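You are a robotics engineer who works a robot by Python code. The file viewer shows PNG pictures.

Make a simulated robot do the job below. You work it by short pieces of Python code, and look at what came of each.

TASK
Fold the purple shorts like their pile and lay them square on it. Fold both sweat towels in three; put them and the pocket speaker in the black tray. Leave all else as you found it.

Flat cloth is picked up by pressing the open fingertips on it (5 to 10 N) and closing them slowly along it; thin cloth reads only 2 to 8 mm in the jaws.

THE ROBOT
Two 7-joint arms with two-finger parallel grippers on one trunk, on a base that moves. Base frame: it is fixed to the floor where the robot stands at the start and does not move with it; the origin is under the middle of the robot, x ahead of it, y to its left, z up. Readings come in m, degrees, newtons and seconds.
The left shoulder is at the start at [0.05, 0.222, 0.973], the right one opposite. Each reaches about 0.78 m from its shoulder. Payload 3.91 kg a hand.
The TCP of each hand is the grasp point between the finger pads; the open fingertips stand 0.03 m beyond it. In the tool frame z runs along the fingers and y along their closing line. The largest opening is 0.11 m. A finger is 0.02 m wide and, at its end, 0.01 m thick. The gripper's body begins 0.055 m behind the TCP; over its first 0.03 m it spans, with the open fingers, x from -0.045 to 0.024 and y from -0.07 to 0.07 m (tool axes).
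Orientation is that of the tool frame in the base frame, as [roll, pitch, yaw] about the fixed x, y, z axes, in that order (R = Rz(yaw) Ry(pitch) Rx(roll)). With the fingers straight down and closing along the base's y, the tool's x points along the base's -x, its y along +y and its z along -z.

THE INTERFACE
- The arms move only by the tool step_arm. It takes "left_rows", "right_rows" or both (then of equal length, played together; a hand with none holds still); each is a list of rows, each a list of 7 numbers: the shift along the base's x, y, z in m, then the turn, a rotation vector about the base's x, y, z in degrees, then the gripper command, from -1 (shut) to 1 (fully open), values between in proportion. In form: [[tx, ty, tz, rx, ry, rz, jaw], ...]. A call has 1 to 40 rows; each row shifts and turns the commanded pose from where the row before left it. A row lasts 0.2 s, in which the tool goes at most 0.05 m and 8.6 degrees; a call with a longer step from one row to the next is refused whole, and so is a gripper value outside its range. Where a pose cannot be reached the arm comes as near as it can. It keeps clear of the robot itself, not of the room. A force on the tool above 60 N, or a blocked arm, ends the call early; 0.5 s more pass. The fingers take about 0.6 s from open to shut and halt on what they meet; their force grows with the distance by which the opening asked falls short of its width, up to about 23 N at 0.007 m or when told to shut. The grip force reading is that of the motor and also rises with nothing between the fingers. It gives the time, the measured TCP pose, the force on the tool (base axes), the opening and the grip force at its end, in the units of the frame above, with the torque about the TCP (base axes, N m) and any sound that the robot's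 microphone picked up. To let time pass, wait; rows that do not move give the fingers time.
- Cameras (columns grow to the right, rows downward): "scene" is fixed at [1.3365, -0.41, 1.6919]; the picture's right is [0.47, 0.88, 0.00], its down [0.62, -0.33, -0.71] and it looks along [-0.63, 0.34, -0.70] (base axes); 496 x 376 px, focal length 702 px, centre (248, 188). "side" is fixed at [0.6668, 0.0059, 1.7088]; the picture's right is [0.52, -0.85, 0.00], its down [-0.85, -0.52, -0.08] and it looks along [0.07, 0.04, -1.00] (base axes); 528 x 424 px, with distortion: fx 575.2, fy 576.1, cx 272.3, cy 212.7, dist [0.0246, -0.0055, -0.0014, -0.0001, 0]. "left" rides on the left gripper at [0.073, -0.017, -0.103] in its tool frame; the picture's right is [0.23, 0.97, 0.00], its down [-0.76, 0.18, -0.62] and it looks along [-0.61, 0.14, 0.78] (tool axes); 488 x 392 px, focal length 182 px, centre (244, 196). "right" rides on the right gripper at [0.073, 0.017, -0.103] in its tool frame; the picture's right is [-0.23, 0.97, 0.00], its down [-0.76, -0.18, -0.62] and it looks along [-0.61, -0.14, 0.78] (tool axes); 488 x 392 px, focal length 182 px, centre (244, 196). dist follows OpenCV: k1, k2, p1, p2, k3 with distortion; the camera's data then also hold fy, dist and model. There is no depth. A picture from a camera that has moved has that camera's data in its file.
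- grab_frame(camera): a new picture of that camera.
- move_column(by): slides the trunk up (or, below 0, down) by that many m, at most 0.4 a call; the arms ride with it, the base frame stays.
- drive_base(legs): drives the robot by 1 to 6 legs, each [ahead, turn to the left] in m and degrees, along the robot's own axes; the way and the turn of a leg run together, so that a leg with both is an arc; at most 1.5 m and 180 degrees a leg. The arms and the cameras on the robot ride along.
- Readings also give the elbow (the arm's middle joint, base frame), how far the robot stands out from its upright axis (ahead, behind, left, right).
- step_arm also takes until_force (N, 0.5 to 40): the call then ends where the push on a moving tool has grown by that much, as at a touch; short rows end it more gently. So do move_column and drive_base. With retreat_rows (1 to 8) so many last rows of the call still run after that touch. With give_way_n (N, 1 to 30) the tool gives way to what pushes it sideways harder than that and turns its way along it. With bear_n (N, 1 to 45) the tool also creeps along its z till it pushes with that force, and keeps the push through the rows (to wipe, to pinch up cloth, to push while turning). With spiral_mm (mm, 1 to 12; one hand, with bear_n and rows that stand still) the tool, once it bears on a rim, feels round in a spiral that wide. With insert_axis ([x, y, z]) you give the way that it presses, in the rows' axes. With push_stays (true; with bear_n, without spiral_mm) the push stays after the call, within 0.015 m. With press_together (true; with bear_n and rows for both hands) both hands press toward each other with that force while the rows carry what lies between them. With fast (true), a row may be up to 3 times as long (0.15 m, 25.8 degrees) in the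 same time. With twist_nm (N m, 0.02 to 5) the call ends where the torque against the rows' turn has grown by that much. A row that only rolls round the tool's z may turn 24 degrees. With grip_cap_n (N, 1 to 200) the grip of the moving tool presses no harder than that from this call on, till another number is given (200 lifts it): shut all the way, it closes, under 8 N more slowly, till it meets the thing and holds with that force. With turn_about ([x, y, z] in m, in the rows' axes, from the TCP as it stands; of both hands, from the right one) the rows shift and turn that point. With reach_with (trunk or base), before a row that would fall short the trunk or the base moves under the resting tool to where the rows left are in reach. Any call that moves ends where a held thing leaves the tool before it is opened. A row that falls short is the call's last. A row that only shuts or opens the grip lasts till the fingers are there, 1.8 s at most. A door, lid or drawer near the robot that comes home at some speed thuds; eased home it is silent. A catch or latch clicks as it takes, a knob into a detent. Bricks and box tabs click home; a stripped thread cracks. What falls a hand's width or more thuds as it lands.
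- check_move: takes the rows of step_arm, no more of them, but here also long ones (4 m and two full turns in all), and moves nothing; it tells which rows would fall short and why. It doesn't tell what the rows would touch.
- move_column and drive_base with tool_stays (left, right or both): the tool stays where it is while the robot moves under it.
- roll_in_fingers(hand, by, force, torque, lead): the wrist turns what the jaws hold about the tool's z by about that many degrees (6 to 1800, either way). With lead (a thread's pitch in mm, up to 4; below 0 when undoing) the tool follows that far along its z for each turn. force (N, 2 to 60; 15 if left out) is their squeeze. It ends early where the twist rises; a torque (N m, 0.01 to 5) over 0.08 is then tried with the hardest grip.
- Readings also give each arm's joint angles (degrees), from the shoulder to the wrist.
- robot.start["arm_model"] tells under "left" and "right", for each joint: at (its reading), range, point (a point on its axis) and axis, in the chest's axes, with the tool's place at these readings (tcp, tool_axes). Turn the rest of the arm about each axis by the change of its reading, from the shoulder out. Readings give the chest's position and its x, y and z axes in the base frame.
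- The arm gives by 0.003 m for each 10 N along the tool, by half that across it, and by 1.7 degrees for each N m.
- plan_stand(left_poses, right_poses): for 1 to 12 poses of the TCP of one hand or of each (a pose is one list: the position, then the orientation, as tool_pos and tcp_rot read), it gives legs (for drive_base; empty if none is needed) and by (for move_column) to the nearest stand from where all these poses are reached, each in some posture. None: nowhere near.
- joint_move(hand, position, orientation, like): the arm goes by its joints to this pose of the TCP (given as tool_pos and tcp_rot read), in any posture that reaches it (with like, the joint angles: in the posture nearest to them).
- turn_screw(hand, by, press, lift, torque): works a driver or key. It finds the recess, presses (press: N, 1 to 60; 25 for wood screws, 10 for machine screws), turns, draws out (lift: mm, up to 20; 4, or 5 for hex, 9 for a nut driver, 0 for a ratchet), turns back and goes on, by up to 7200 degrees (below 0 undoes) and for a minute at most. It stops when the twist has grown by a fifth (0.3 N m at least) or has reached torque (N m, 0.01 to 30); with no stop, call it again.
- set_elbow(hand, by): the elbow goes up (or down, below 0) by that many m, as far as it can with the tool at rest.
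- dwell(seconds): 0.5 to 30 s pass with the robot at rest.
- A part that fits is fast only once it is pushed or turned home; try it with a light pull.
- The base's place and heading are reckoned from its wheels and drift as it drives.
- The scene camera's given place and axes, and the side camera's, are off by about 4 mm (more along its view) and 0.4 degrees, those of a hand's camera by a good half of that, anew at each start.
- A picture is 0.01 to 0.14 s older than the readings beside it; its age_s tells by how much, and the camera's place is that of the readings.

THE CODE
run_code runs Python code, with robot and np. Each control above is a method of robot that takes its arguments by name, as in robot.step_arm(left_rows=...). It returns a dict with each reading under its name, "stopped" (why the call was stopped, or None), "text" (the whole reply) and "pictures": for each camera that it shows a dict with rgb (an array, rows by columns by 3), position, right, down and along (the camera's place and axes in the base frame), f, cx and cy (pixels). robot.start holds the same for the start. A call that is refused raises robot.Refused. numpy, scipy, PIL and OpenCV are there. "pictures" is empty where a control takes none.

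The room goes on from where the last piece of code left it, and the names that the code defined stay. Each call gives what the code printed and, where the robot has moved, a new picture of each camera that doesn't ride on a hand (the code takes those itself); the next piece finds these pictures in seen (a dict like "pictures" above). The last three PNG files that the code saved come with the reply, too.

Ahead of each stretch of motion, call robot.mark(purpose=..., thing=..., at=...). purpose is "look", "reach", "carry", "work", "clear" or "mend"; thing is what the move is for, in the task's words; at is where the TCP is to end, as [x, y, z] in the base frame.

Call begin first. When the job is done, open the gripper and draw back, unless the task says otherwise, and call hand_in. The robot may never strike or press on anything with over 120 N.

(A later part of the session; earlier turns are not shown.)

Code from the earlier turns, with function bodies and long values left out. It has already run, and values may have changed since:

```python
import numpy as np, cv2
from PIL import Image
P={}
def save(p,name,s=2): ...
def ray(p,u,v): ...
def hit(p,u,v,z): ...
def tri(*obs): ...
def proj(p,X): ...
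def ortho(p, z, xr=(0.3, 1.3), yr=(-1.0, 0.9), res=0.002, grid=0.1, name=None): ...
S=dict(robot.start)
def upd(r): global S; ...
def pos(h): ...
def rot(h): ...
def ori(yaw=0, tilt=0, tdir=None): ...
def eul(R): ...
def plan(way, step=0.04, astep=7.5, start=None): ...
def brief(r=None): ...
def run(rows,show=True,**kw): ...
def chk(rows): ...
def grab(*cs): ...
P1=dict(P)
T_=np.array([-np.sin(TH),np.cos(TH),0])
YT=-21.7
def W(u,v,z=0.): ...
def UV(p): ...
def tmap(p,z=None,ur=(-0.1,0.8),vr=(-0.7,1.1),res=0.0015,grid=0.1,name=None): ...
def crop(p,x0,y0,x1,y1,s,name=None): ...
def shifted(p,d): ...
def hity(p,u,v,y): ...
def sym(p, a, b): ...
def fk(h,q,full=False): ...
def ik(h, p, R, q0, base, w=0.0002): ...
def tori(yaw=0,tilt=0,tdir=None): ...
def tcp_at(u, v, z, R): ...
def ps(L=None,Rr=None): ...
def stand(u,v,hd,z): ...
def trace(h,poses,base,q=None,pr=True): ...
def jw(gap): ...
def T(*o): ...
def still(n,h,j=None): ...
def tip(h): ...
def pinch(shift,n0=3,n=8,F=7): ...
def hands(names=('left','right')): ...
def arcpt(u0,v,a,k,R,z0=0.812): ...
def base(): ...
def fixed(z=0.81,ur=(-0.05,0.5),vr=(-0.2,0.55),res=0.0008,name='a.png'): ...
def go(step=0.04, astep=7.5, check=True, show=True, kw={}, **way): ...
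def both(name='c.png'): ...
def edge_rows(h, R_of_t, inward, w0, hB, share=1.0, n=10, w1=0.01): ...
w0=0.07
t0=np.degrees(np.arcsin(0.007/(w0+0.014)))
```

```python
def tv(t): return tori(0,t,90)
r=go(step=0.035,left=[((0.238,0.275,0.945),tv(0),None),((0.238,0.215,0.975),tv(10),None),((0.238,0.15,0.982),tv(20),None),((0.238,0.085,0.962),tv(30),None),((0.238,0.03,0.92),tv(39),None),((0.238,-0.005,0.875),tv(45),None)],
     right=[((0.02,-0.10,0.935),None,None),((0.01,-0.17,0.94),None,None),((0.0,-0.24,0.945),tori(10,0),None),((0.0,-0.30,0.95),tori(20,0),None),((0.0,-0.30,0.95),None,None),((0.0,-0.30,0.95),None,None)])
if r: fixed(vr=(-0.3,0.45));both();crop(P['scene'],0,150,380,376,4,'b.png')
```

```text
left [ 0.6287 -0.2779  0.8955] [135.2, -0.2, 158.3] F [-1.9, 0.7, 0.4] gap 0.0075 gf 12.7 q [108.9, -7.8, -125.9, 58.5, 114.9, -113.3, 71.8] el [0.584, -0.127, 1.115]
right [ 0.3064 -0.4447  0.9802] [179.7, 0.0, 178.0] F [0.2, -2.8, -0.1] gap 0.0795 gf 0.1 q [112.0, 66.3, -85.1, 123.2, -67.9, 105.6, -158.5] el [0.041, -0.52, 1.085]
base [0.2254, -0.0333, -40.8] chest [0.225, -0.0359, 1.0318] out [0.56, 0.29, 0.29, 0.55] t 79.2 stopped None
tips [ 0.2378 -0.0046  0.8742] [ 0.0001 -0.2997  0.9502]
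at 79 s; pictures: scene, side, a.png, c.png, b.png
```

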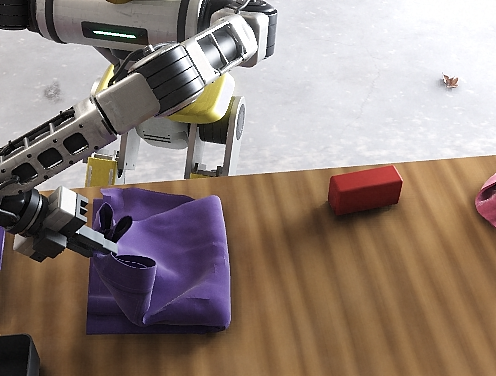

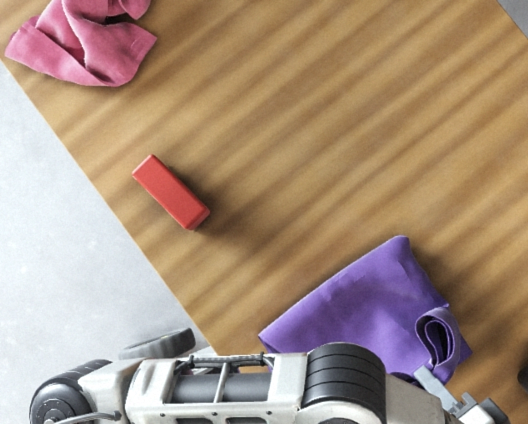

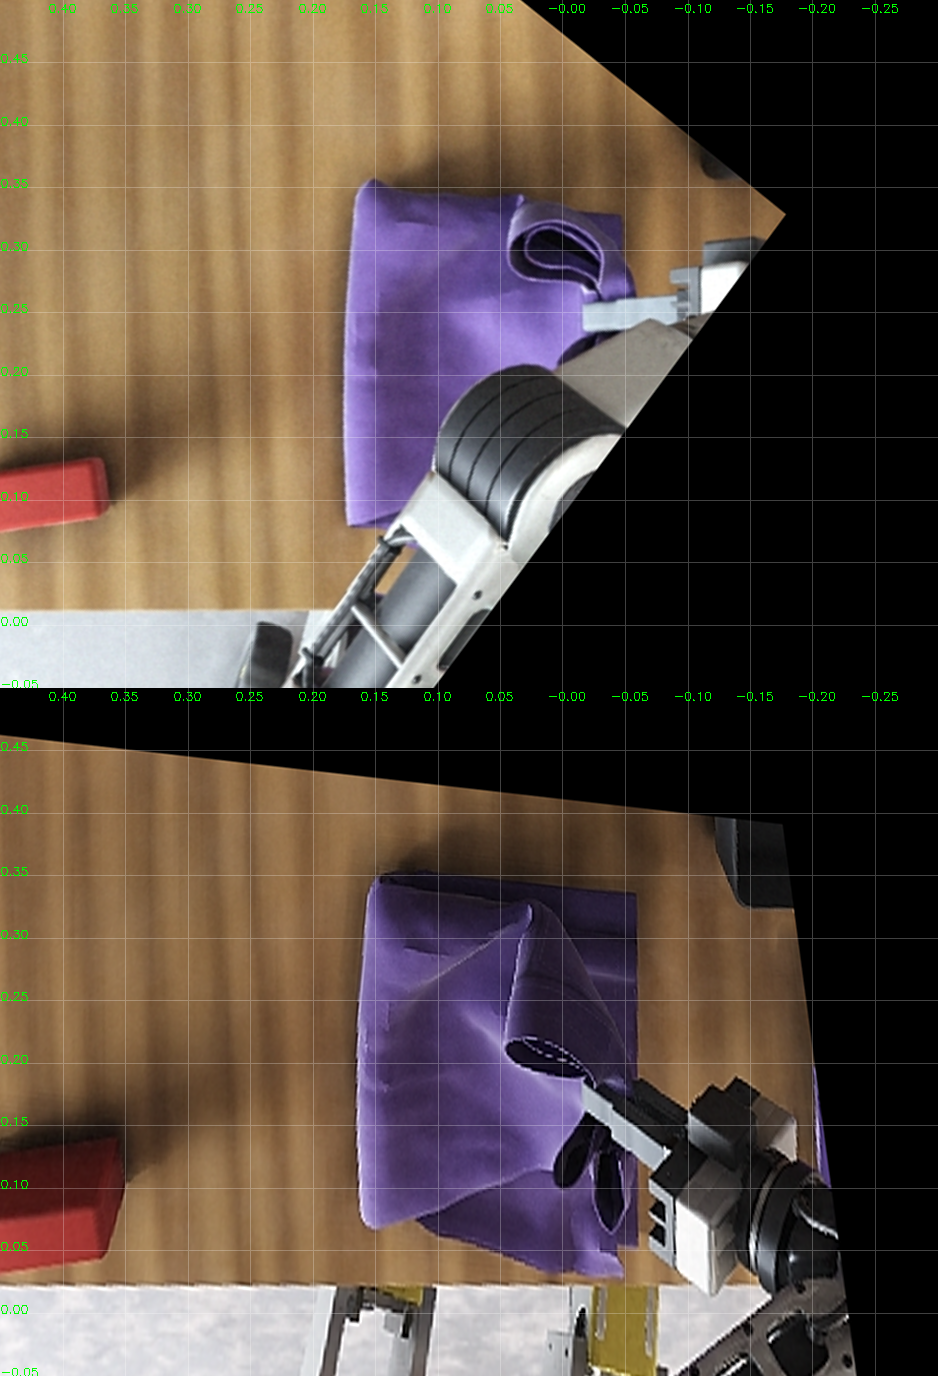

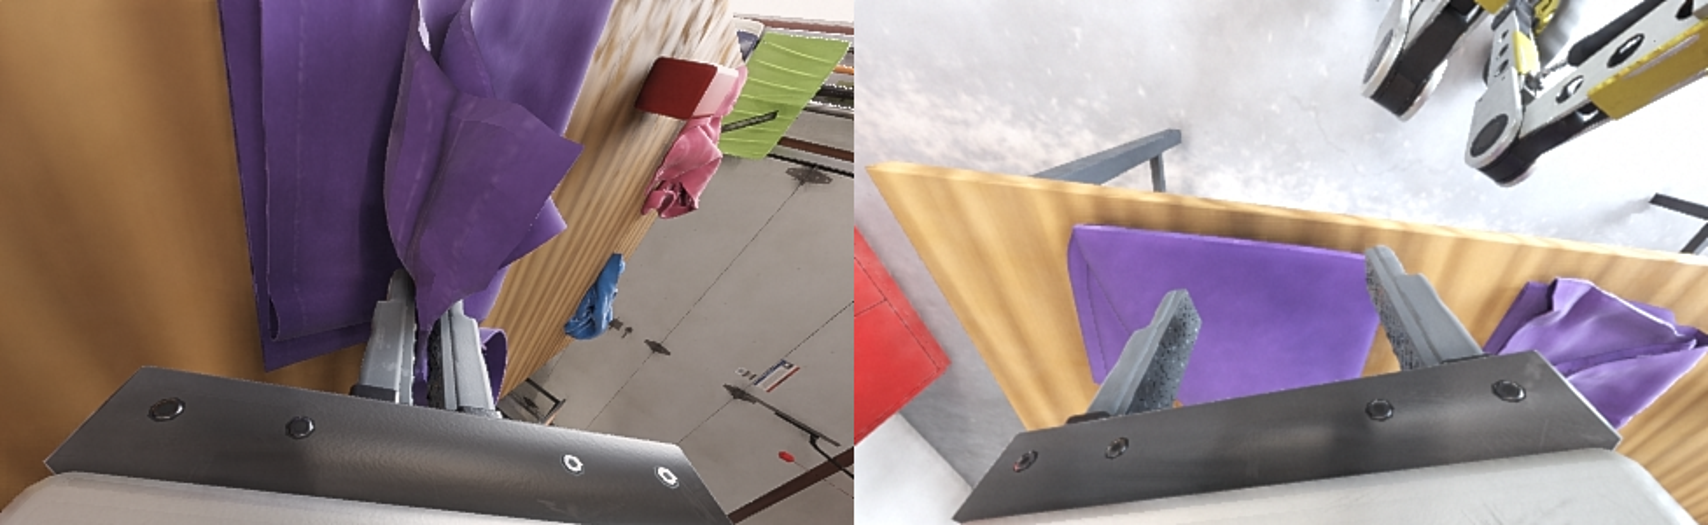

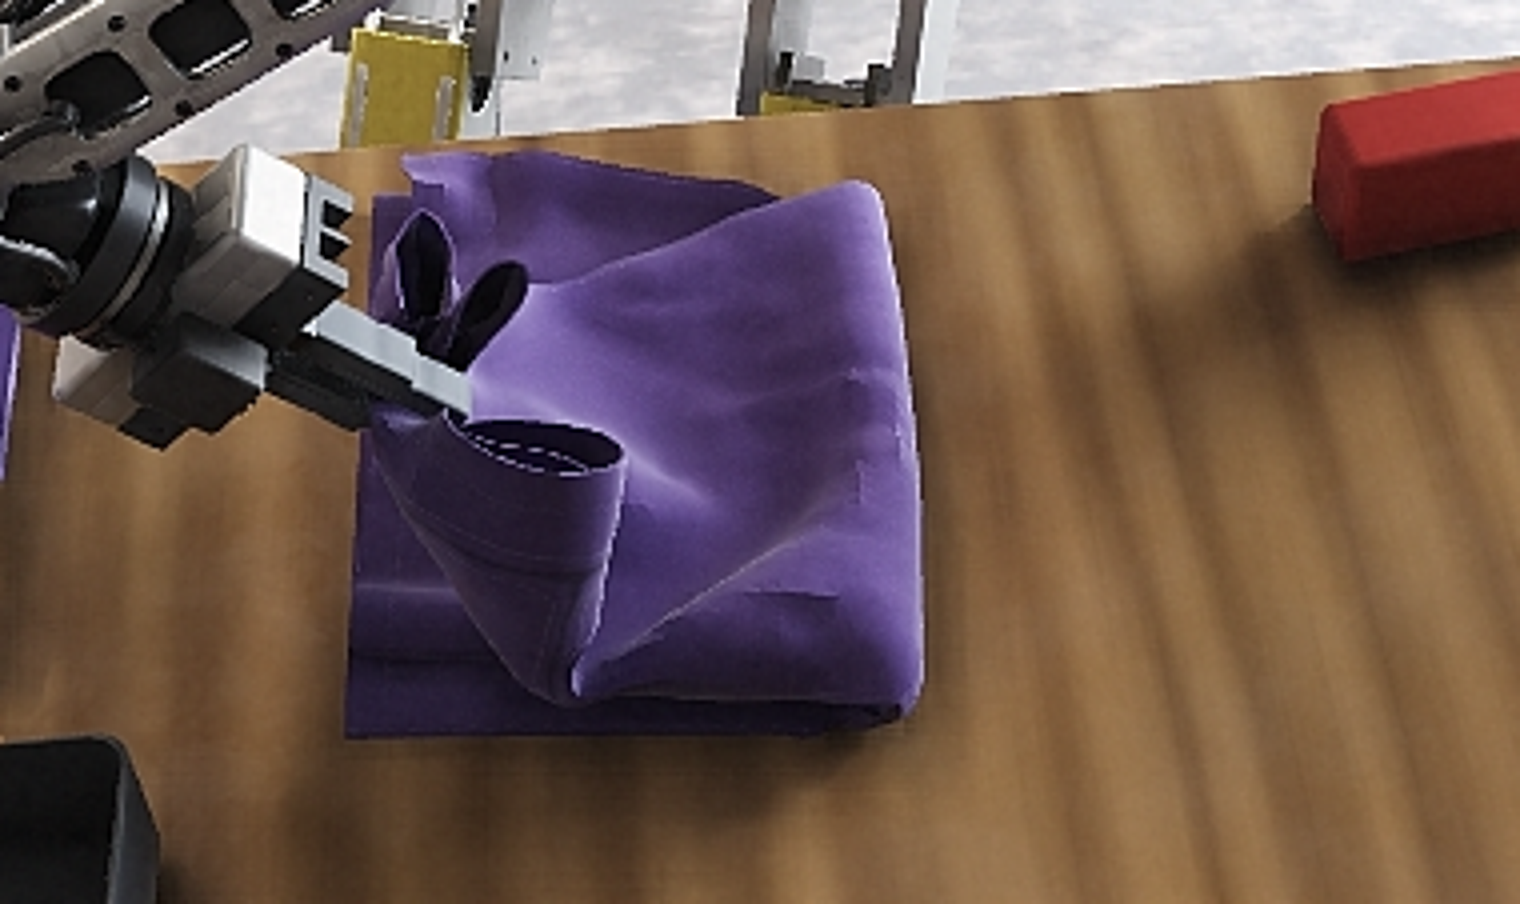

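```python
r=go(step=0.02,left=[((0.238,-0.03,0.862),tv(47),None),((0.238,-0.05,0.845),tv(48),None)])
if r: fixed(vr=(-0.3,0.45));both();crop(P['scene'],0,150,380,376,4,'b.png')
```

```text
left [ 0.6116 -0.3193  0.8653] [132.1, 0.0, 158.1] F [-0.5, 1.7, -1.0] gap 0.0075 gf 12.4 q [100.7, -23.5, -139.5, 34.4, 120.7, -115.0, 61.9] el [0.524, -0.173, 1.067]
right [ 0.3063 -0.4447  0.9802] [179.7, 0.0, 178.0] F [-0.1, -2.0, 0.3] gap 0.0795 gf 0.1 q [112.0, 66.3, -85.1, 123.2, -68.0, 105.6, -158.5] el [0.041, -0.52, 1.085]
base [0.2254, -0.0333, -40.8] chest [0.225, -0.0359, 1.0321] out [0.58, 0.29, 0.29, 0.55] t 80.8 stopped None
tips [ 0.2374 -0.0483  0.8452] [-0.     -0.2998  0.9502]
at 81 s; pictures: scene, side, a.png, c.png, b.png
```

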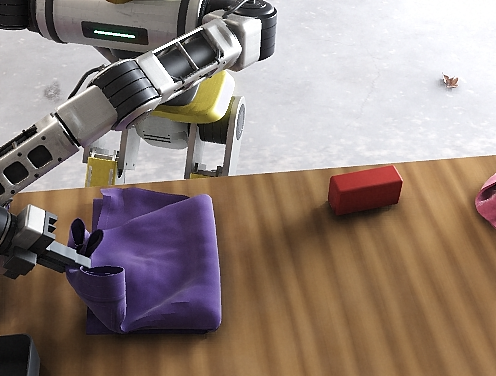

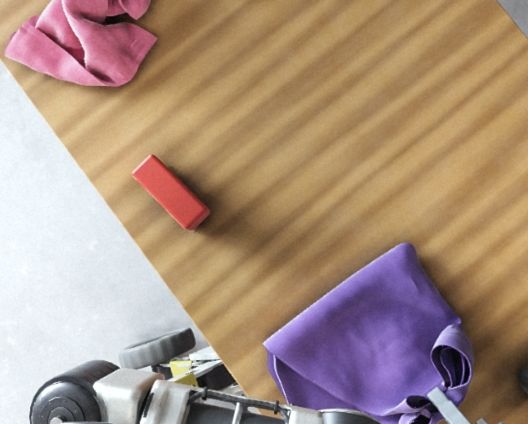

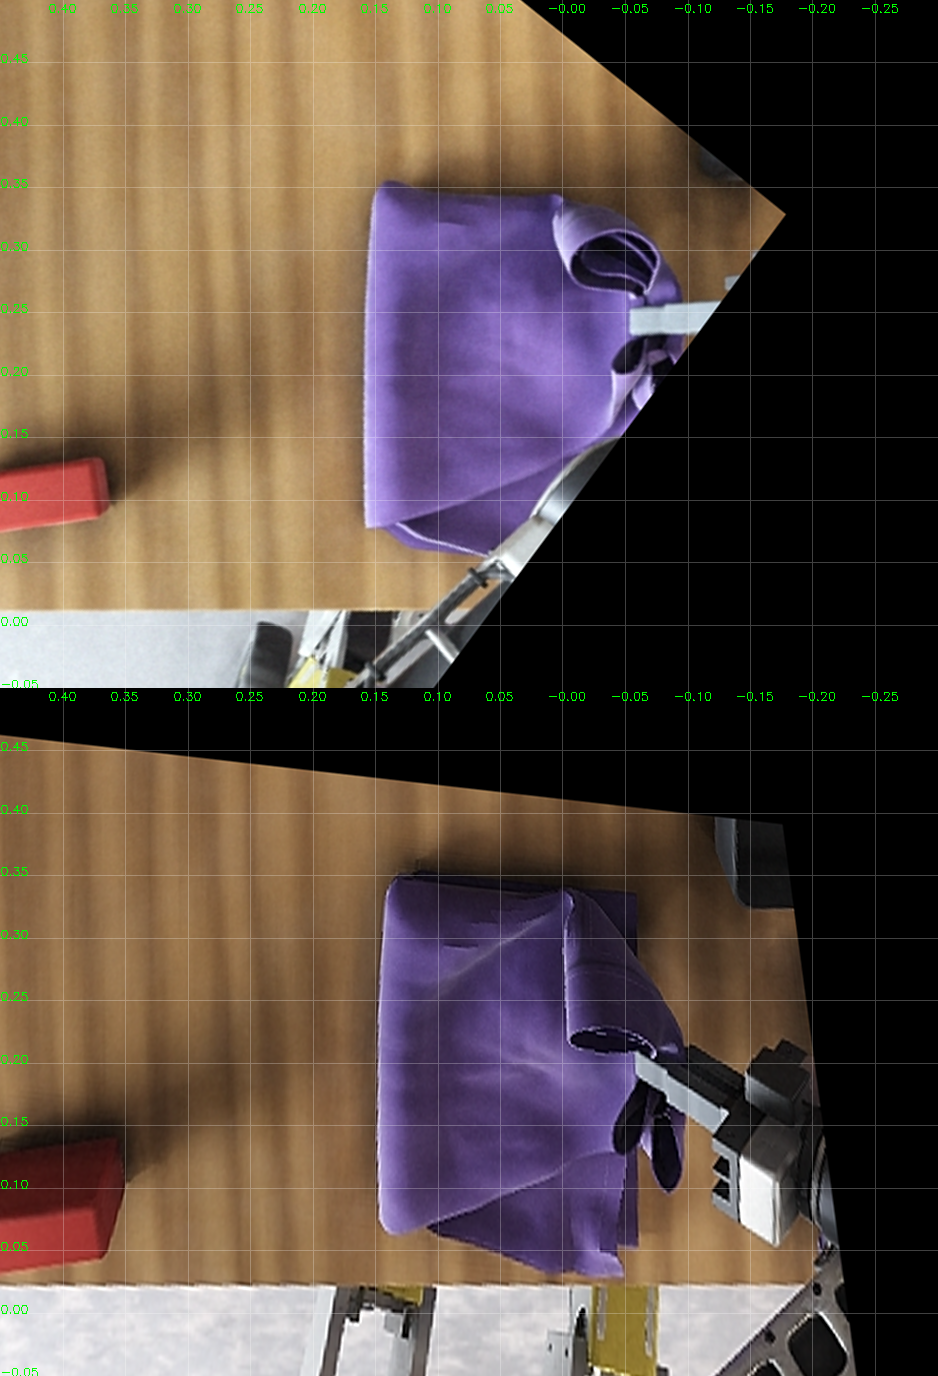

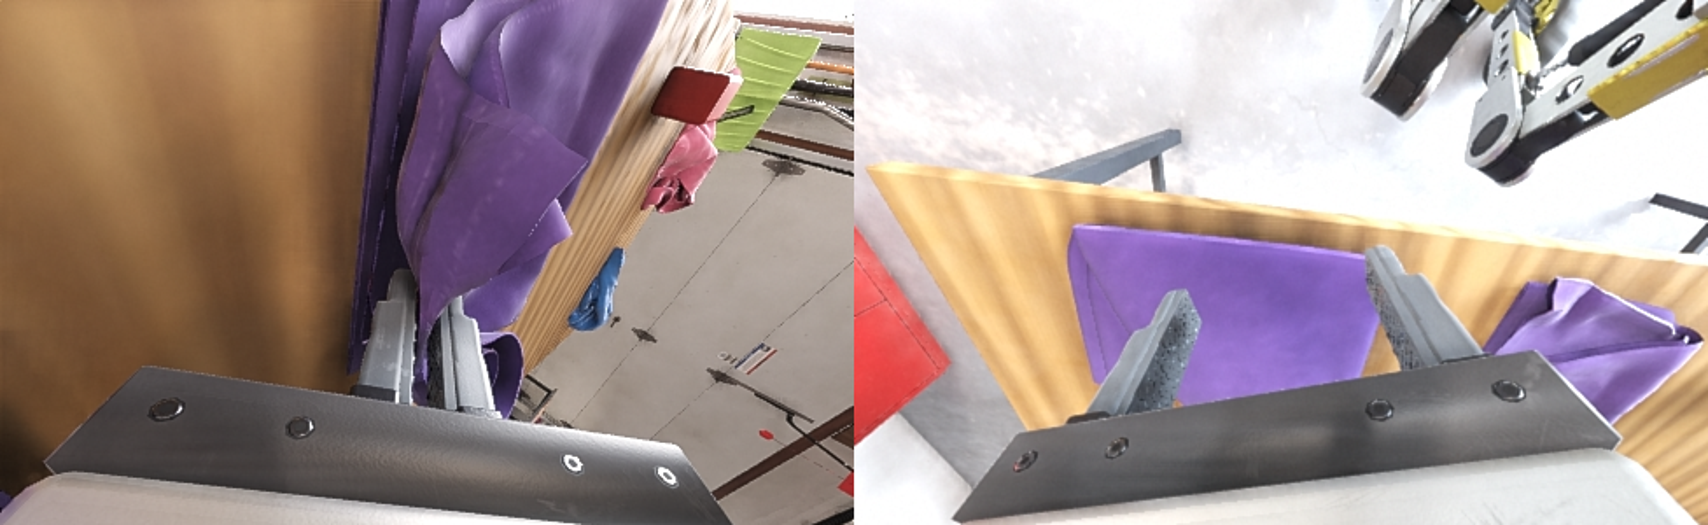

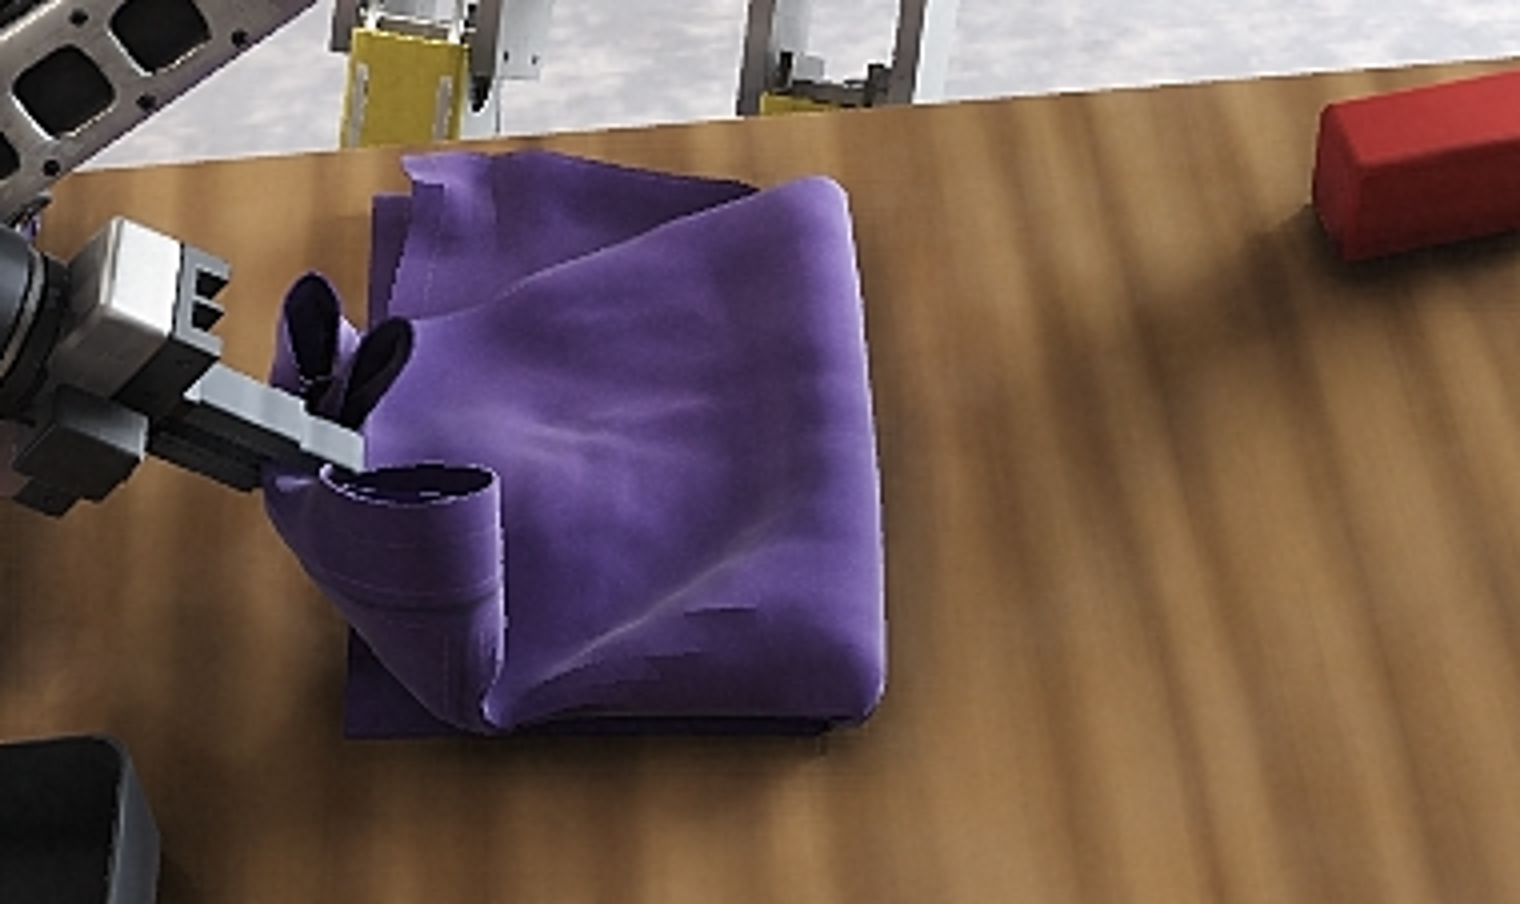

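```python
robot.mark(purpose='clear',thing='purple shorts',at=W(0.23,-0.11,0.95).tolist())
r=go(step=0.02,left=[((0.238,-0.048,0.849),tv(42),jw(0.04),3),((0.238,-0.07,0.845),tv(28),None),((0.238,-0.105,0.838),tv(14),None),((0.238,-0.135,0.838),tv(4),None)])
if r:
    r=go(left=[((0.235,-0.12,0.90),tv(0),None),((0.22,-0.08,0.94),tv(0),None)])
    fixed(vr=(-0.3,0.45));both();crop(P['scene'],0,150,380,376,4,'b.png')
```

```text
left [ 0.5869 -0.3839  0.8681] [175.7, -0.3, 158.6] F [-0.3, 1.1, -0.7] gap 0.0406 gf 0.1 q [107.1, -3.5, -115.2, 59.9, 117.7, -81.6, 75.9] el [0.6, -0.114, 1.111]
right [ 0.3061 -0.4449  0.98  ] [179.7, 0.0, 178.0] F [0.1, -1.8, 0.2] gap 0.0795 gf 0.1 q [111.9, 66.4, -85.1, 123.3, -68.0, 105.5, -158.5] el [0.04, -0.52, 1.086]
base [0.2254, -0.0334, -40.8] chest [0.2248, -0.036, 1.0325] out [0.56, 0.29, 0.29, 0.55] t 83.2 stopped None
tips [ 0.2381 -0.1374  0.8382] [-0.0001 -0.3     0.95  ]
left [ 0.5924 -0.3212  0.97  ] [-179.8, 0.1, 158.2] F [0.4, -1.1, -1.6] gap 0.0406 gf 0.2 q [120.3, 12.3, -109.3, 79.4, 121.4, -84.6, 79.6] el [0.633, -0.035, 1.176]
right [ 0.3062 -0.4448  0.9801] [179.7, 0.0, 178.0] F [1.2, -1.3, -1.5] gap 0.0795 gf 0.1 q [111.9, 66.4, -85.1, 123.3, -68.0, 105.5, -158.5] el [0.04, -0.52, 1.086]
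base [0.2254, -0.0334, -40.8] chest [0.2249, -0.0358, 1.0326] out [0.51, 0.29, 0.34, 0.55] t 84.5 stopped None
tips [ 0.2202 -0.0795  0.94  ] [-0.0001 -0.2999  0.9501]
at 85 s; pictures: scene, side, a.png, c.png, b.png
```

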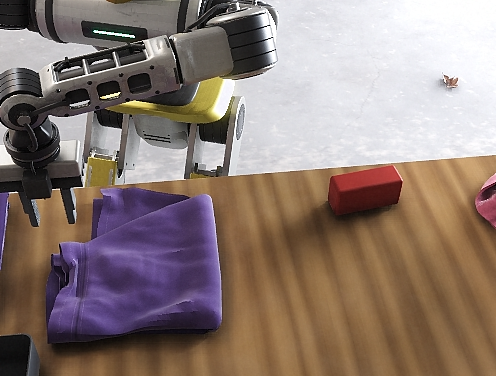

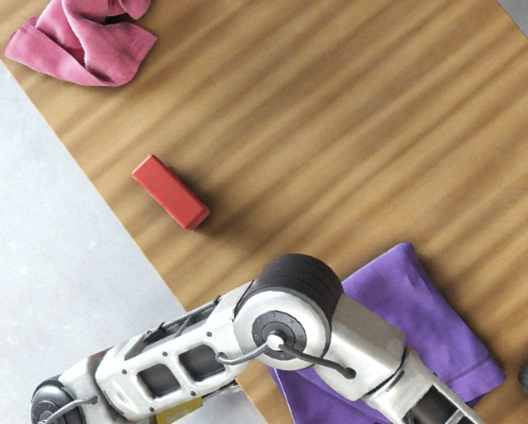

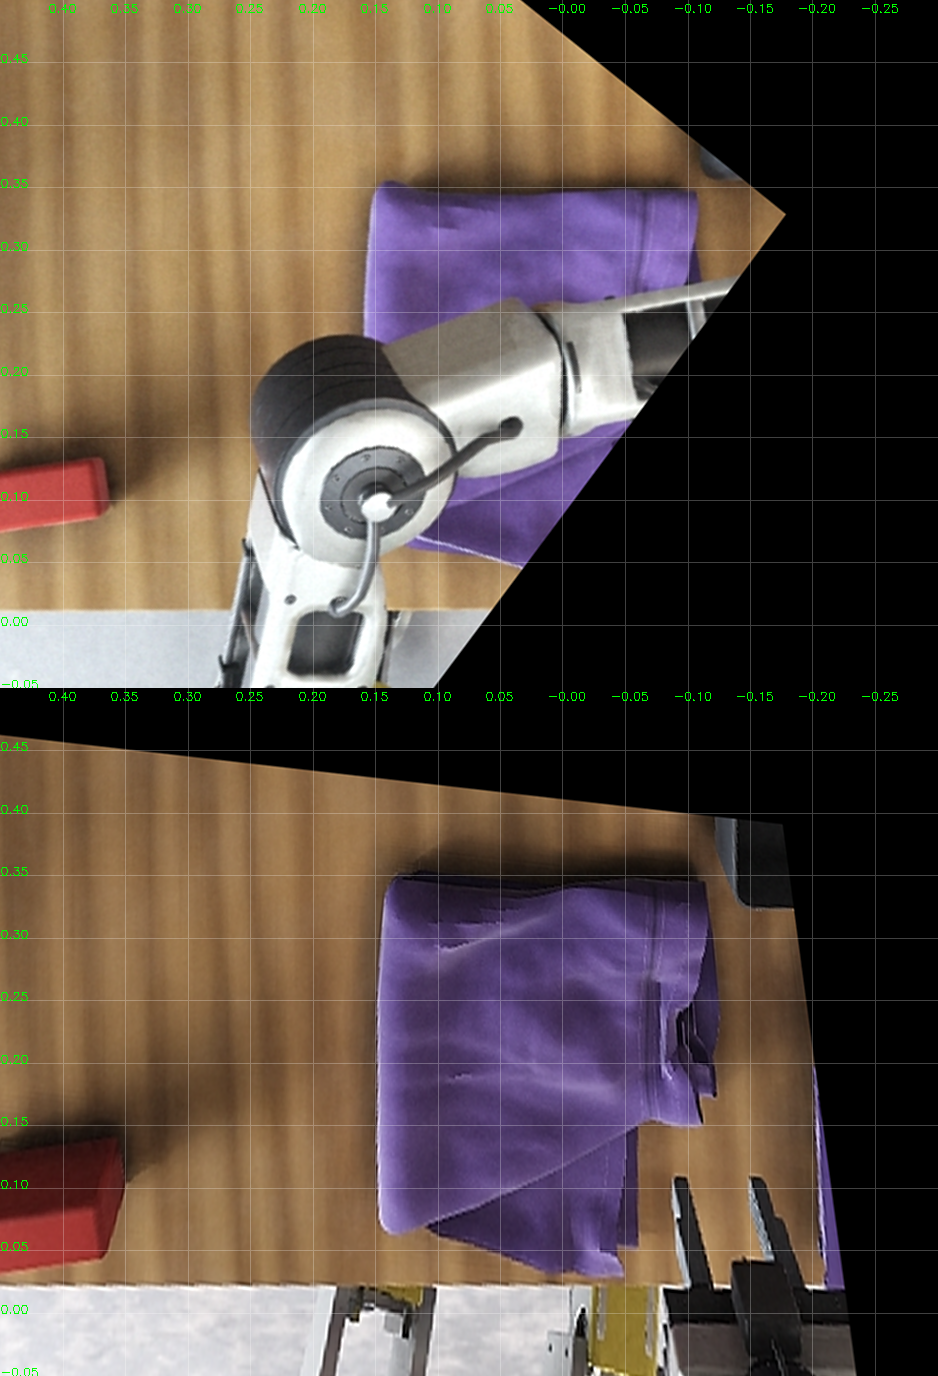

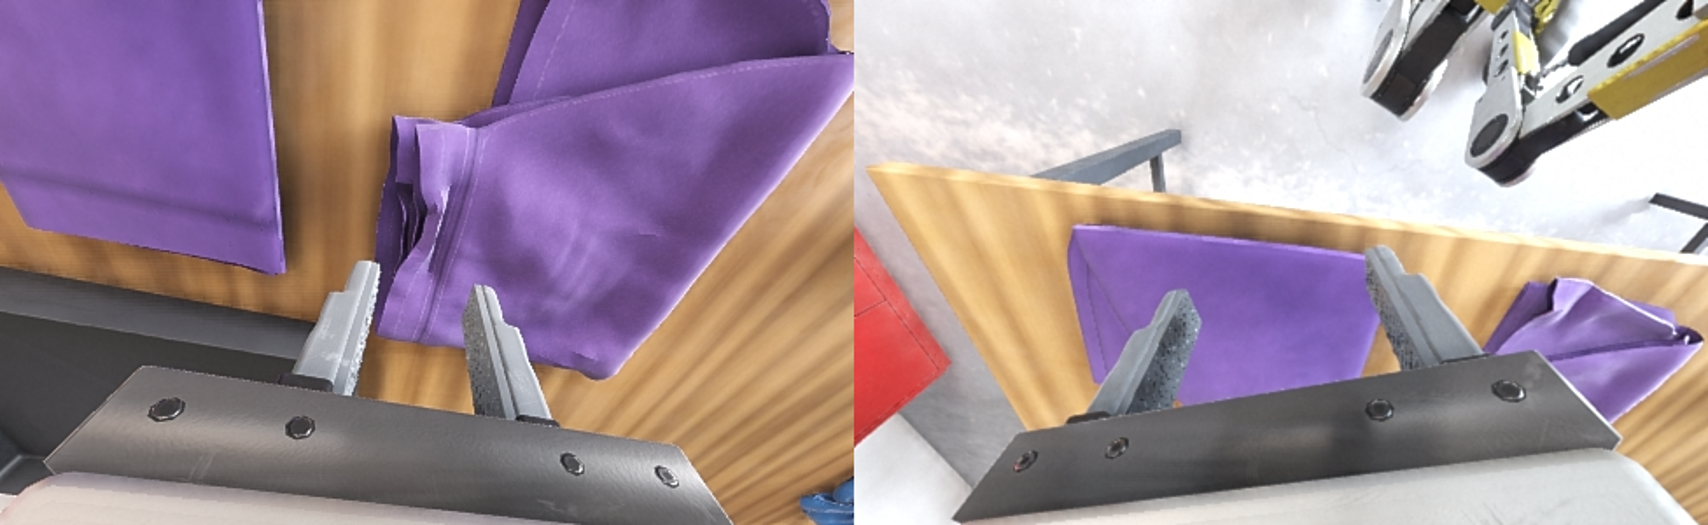

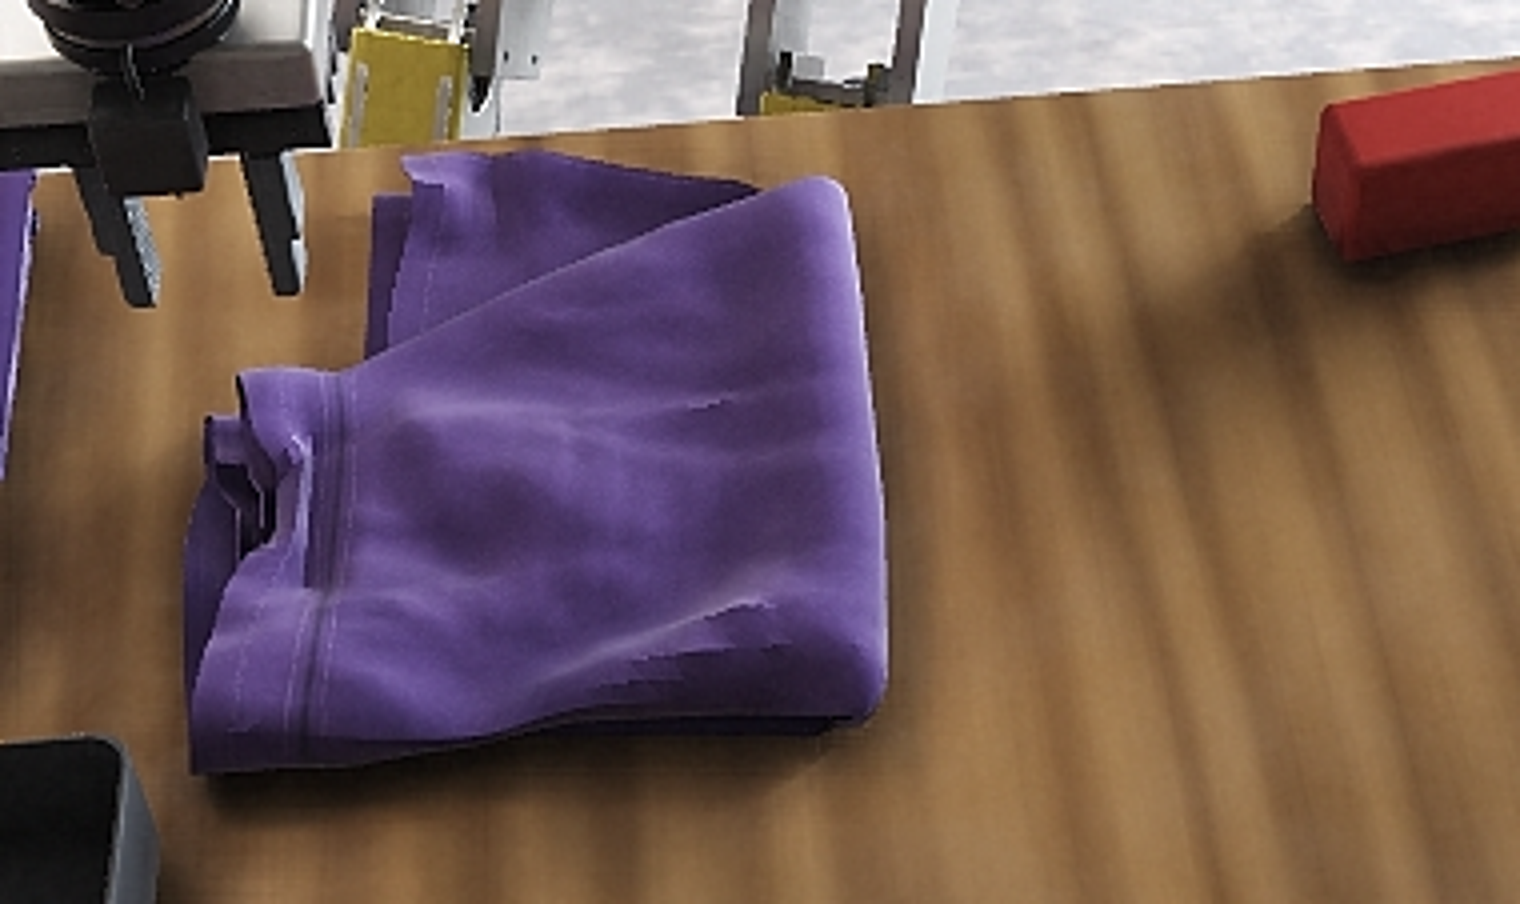

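```python
a=tmap(P['right'],0.835,(-0.03,0.37),(-0.55,-0.1),0.0007,0.05);b=tmap(P1['right'],0.835,(-0.03,0.37),(-0.55,-0.1),0.0007,0.05)
c=tmap(P['left'],0.835,(-0.03,0.37),(-0.35,0.1),0.0007,0.05);d=tmap(P['left'],0.82,(-0.03,0.37),(-0.2,0.25),0.0007,0.05)
n=min(x.shape[1] for x in(a,b,c,d))
Image.fromarray(np.vstack([np.hstack([a[:,:n],b[:,:n]]),np.hstack([c[:,:n],d[:,:n]])])).save('a.png')
def bar(u,v,z,ang,t,half=0.0975):
    # the two grips on the cross fold; ang = turn of the shorts about z
    R=tori(180+ang,t,-90+ang);d=np.array([np.cos(np.radians(ang)),np.sin(np.radians(ang))])*half
    return ((u+d[0],v+d[1],z),R),((u-d[0],v-d[1],z),R)
Bn=base();Bm=(Bn[0],Bn[1],Bn[2],1.13);Bt=(Bn[0],Bn[1],Bn[2]-25,1.13);Bl=(Bn[0],Bn[1],Bn[2]-25,1.13)
for i,h in enumerate(('left','right')):
    q=np.array(S[h+'_joint angles']);q[6]=-130 if h=='left' else 70
    f=lambda *a:(tcp_at(*bar(*a)[i][0],bar(*a)[i][1]),bar(*a)[i][1])
    q=trace(h,[f(0.2075,0.135,0.805,0,9),f(0.2075,0.12,0.805,0,22),f(0.2075,0.06,0.95,0,15)],Bn,q)
    q=trace(h,[f(0.2075,0.0,1.11,0,5),f(0.24,-0.08,1.11,40,5)],Bm,q)
    q=trace(h,[f(0.28,-0.33,1.11,90,15),f(0.17,-0.33,0.98,90,25),f(0.05,-0.33,0.86,90,40)],Bt,q)
```

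```text
left [0.305 0.14  0.835] err 0.000 0.0 [ 113.   52. -123.   97.  108.  -66. -124.] elb z 1.10
left [0.305 0.131 0.833] err 0.000 0.0 [ 109.   58. -120.   98.  113.  -58. -131.] elb z 1.08
left [0.305 0.068 0.979] err 0.000 0.0 [ 123.   42. -114.   87.  121.  -78. -121.] elb z 1.15
left [0.305 0.003 1.14 ] err 0.000 0.0 [ 125.   22. -112.   67.  125.  -92. -120.] elb z 1.29
left [ 0.313 -0.015  1.14 ] err 0.000 0.0 [ 128.   17. -118.   64.  128.  -88.  -82.] elb z 1.30
left [ 0.272 -0.232  1.139] err 0.000 0.0 [ 133.   10. -134.   62.  128.  -84.  -11.] elb z 1.32
left [ 0.157 -0.232  1.007] err 0.000 0.0 [ 132.    2. -133.   94.  112.  -67.   27.] elb z 1.32
left [ 0.031 -0.232  0.883] err 0.000 0.0 [ 113.  -21. -128.   95.   91.  -80.   63.] elb z 1.22
right [0.11  0.14  0.835] err 0.017 4.6 [ 88. -21. -90.  80. -94.  95.  82.] elb z 1.02
right [0.11  0.131 0.833] err 0.035 9.2 [ 86. -21. -90.  81. -97. 103.  82.] elb z 1.01
right [0.11  0.068 0.979] err 0.000 0.0 [107. -18. -80.  77. -79. 113.  77.] elb z 1.12
right [0.11  0.003 1.14 ] err 0.000 0.0 [109.  -2. -72.  86. -73. 113.  74.] elb z 1.23
right [ 0.164 -0.141  1.14 ] err 0.000 0.0 [106.  18. -74.  86. -80. 113.  13.] elb z 1.22
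right [ 0.272 -0.428  1.139] err 0.041 11.1 [ 108.  -13.  -95.    8.  -74.   81. -112.] elb z 1.22
right [ 0.157 -0.428  1.007] err 0.000 0.0 [ 101.   22. -100.   66.  -78.   64.  -91.] elb z 1.18
right [ 0.031 -0.428  0.883] err 0.000 0.0 [  86.   54. -104.  103. -104.   34.  -79.] elb z 1.11
at 85 s; pictures: a.png
```

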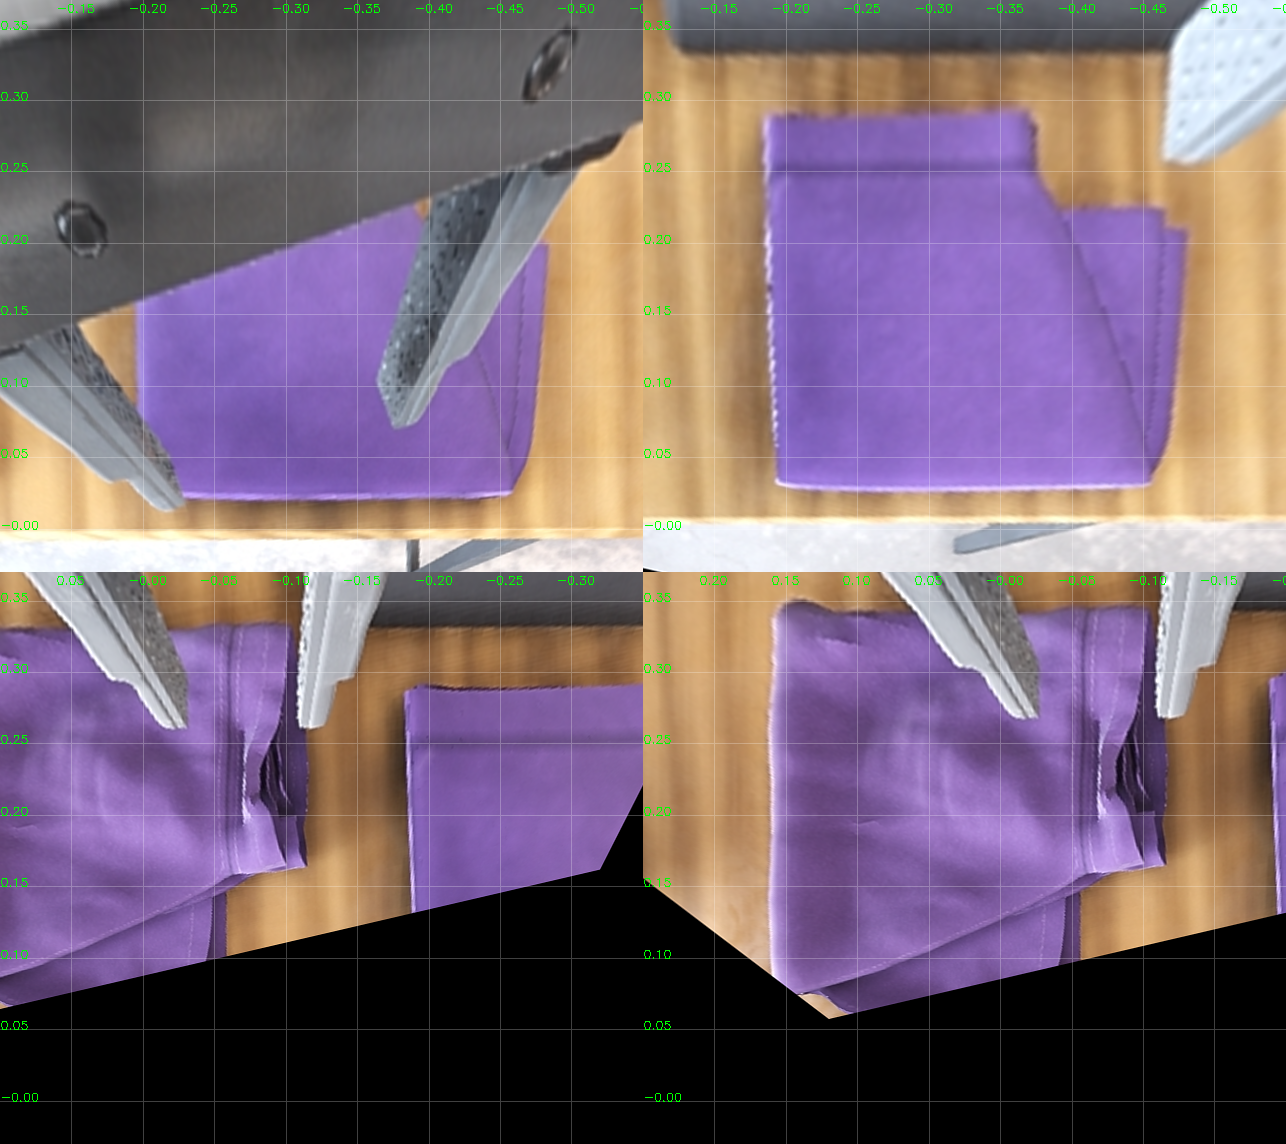

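```python
def worst(B,poses,q0=None,pr=False):
    out=[]
    for i,h in enumerate(('left','right')):
        q=np.array(q0[h],float);E=[];qs=[]
        for a in poses:
            p,R=bar(*a)[i];q,e,an=ik(h,tcp_at(*p,R),R,q,B);E.append(e+an*0.003);qs.append(q.round(0))
        out.append((h,np.round(E,3),qs[-1]))
    return out
qp={'left':[113,52,-123,97,108,-66,-124],'right':[95,-5,-95,85,-80,85,75]}
for hd in(-10,-4,2,8):
    print('pick',hd,worst(stand(-0.227,0.052,hd,1.03),[(0.2075,0.135,0.805,0,9),(0.2075,0.12,0.805,0,22),(0.2075,0.06,0.95,0,15),(0.2075,0.02,1.08,0,10)],qp))
ql={'left':[133,10,-134,62,128,-84,-11],'right':[108,10,-95,40,-74,81,-112]}
for st in[(-0.227,0.052,-30),(-0.227,0.052,-37),(-0.227,-0.03,-30),(-0.227,-0.08,-25),(-0.227,-0.12,-20)]:
  for cz in(1.03,1.13):
    print('lay',st,cz,worst(stand(*st,cz),[(0.28,-0.33,1.10,90,25),(0.17,-0.33,0.98,90,25),(0.05,-0.33,0.86,90,25),(0.05,-0.33,0.86,90,40)],ql))
```

```text
pick -10 [('left', array([0., 0., 0., 0.]), array([ 124.,    9., -102.,   45.,  126., -102., -131.])), ('right', array([0.   , 0.015, 0.   , 0.   ]), array([129.,   1., -84.,  77., -56., 113.,  72.]))]
pick -4 [('left', array([0., 0., 0., 0.]), array([ 122.,   -4., -100.,   28.,  124., -105., -138.])), ('right', array([0., 0., 0., 0.]), array([129.,   8., -85.,  83., -54., 113.,  77.]))]
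pick 2 [('left', array([0.   , 0.   , 0.   , 0.011]), array([ 119.,  -19.,  -90.,    8.,  114., -109., -148.])), ('right', array([0., 0., 0., 0.]), array([130.,  14., -86.,  88., -52., 113.,  82.]))]
pick 8 [('left', array([0.   , 0.   , 0.   , 0.032]), array([ 120.,  -21.,  -90.,   13.,  117., -104., -147.])), ('right', array([0., 0., 0., 0.]), array([131.,  21., -88.,  94., -50., 113.,  86.]))]
lay (-0.227, 0.052, -30) 1.03 [('left', array([0., 0., 0., 0.]), array([ 105.,  -21., -100.,   87.,   77., -104.,   45.])), ('right', array([0.023, 0.   , 0.   , 0.   ]), array([ 91.,  80., -92., 119., -97.,  50., -79.]))]
lay (-0.227, 0.052, -30) 1.13 [('left', array([0., 0., 0., 0.]), array([  82.,  -21., -104.,   83.,   56., -107.,   45.])), ('right', array([0., 0., 0., 0.]), array([  88.,   77., -109.,  115., -111.,   33.,  -72.]))]
lay (-0.227, 0.052, -37) 1.03 [('left', array([0., 0., 0., 0.]), array([ 125.,  -21., -116.,   93.,   99.,  -85.,   51.])), ('right', array([0.047, 0.   , 0.   , 0.   ]), array([ 92.,  68., -92., 113., -96.,  50., -79.]))]
lay (-0.227, 0.052, -37) 1.13 [('left', array([0., 0., 0., 0.]), array([ 102.,  -21., -118.,   89.,   79.,  -91.,   57.])), ('right', array([0.013, 0.   , 0.   , 0.   ]), array([  84.,   66., -102.,  110., -108.,   35.,  -75.]))]
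lay (-0.227, -0.03, -30) 1.03 [('left', array([0., 0., 0., 0.]), array([ 139.,  -21., -115.,  110.,  104.,  -74.,   56.])), ('right', array([0., 0., 0., 0.]), array([ 101.,   76., -103.,  133., -111.,   52.,  -55.]))]
lay (-0.227, -0.03, -30) 1.13 [('left', array([0., 0., 0., 0.]), array([ 108.,  -21., -120.,  106.,   80.,  -87.,   66.])), ('right', array([0., 0., 0., 0.]), array([  87.,   72., -110.,  129., -134.,   40.,  -45.]))]
lay (-0.227, -0.08, -25) 1.03 [('left', array([0., 0., 0., 0.]), array([ 146.,  -20., -114.,  119.,  104.,  -67.,   58.])), ('right', array([0.   , 0.   , 0.   , 0.006]), array([  87.,   78.,  -87.,  142., -117.,   61.,  -44.]))]
lay (-0.227, -0.08, -25) 1.13 [('left', array([0., 0., 0., 0.]), array([ 110.,  -20., -119.,  115.,   77.,  -87.,   70.])), ('right', array([0., 0., 0., 0.]), array([  87.,   74., -113.,  139., -147.,   48.,  -29.]))]
lay (-0.227, -0.12, -20) 1.03 [('left', array([0., 0., 0., 0.]), array([ 148.,  -19., -112.,  125.,  101.,  -65.,   61.])), ('right', array([0.   , 0.   , 0.   , 0.046]), array([  82.,   76.,  -78.,  142., -112.,   67.,  -41.]))]
lay (-0.227, -0.12, -20) 1.13 [('left', array([0., 0., 0., 0.]), array([ 112.,  -21., -120.,  122.,   75.,  -85.,   73.])), ('right', array([0.   , 0.   , 0.   , 0.022]), array([  50.,   75.,  -77.,  142., -148.,   57.,  -31.]))]
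at 85 s; pictures: none, as the robot has not moved
```

```python
robot.mark(purpose='reach',thing='purple shorts',at=W(0.305,0.14,0.835).tolist())
r=upd(robot.drive_base(legs=[[0,17]]));print(tip('left'),tip('right'),UV([*base()[:2],0]),base()[2]-YT)
w0=0.058;hB=0.012;t0=np.degrees(np.arcsin(hB/(w0+0.014)))
r=go(step=0.045,astep=8.4,left=[((0.29,0.12,0.93),tori(-55,0),jw(w0)),((0.305,0.14,0.91),tori(-125,3,-90),None),((0.305,0.136,0.88),tori(-180,t0,-90),None)],
     right=[((0.08,-0.14,0.94),tori(-40,0),jw(w0)),((0.09,-0.03,0.92),tori(-115,2,-90),None),((0.112,0.136,0.88),tori(-180,t0,-90),None)])
if r: both();fixed(vr=(-0.3,0.45));Image.fromarray(np.hstack([tmap(P[h],0.82,(-0.03,0.4),(-0.1,0.3),0.0007,0.05) for h in('left','right')])).save('b.png')
```

```text
[0.2388 0.0567 0.94  ] [ 0.0925 -0.2184  0.9501] [-0.2287  0.0495  0.    ] -2.1000000000000014
left [ 0.7528 -0.1472  0.9092] [170.2, 0.0, -22.0] F [-0.1, 0.0, 0.5] gap 0.0574 gf 0.1 q [98.5, 27.8, -91.5, 75.6, 103.0, -86.8, -130.2] el [0.656, 0.149, 1.073]
right [ 0.5731 -0.0756  0.9092] [170.1, 0.2, -21.5] F [1.5, 0.2, 0.0] gap 0.0577 gf 0.0 q [124.2, -13.7, -110.6, 84.0, -52.4, 79.0, 82.0] el [0.436, -0.275, 1.187]
base [0.223, -0.0355, -23.8] chest [0.225, -0.0359, 1.0326] out [0.63, 0.29, 0.41, 0.29] t 91.9 stopped None
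tips [0.3049 0.1365 0.8796] [0.1114 0.1365 0.8796]
at 92 s; pictures: scene, side, c.png, a.png, b.png
```

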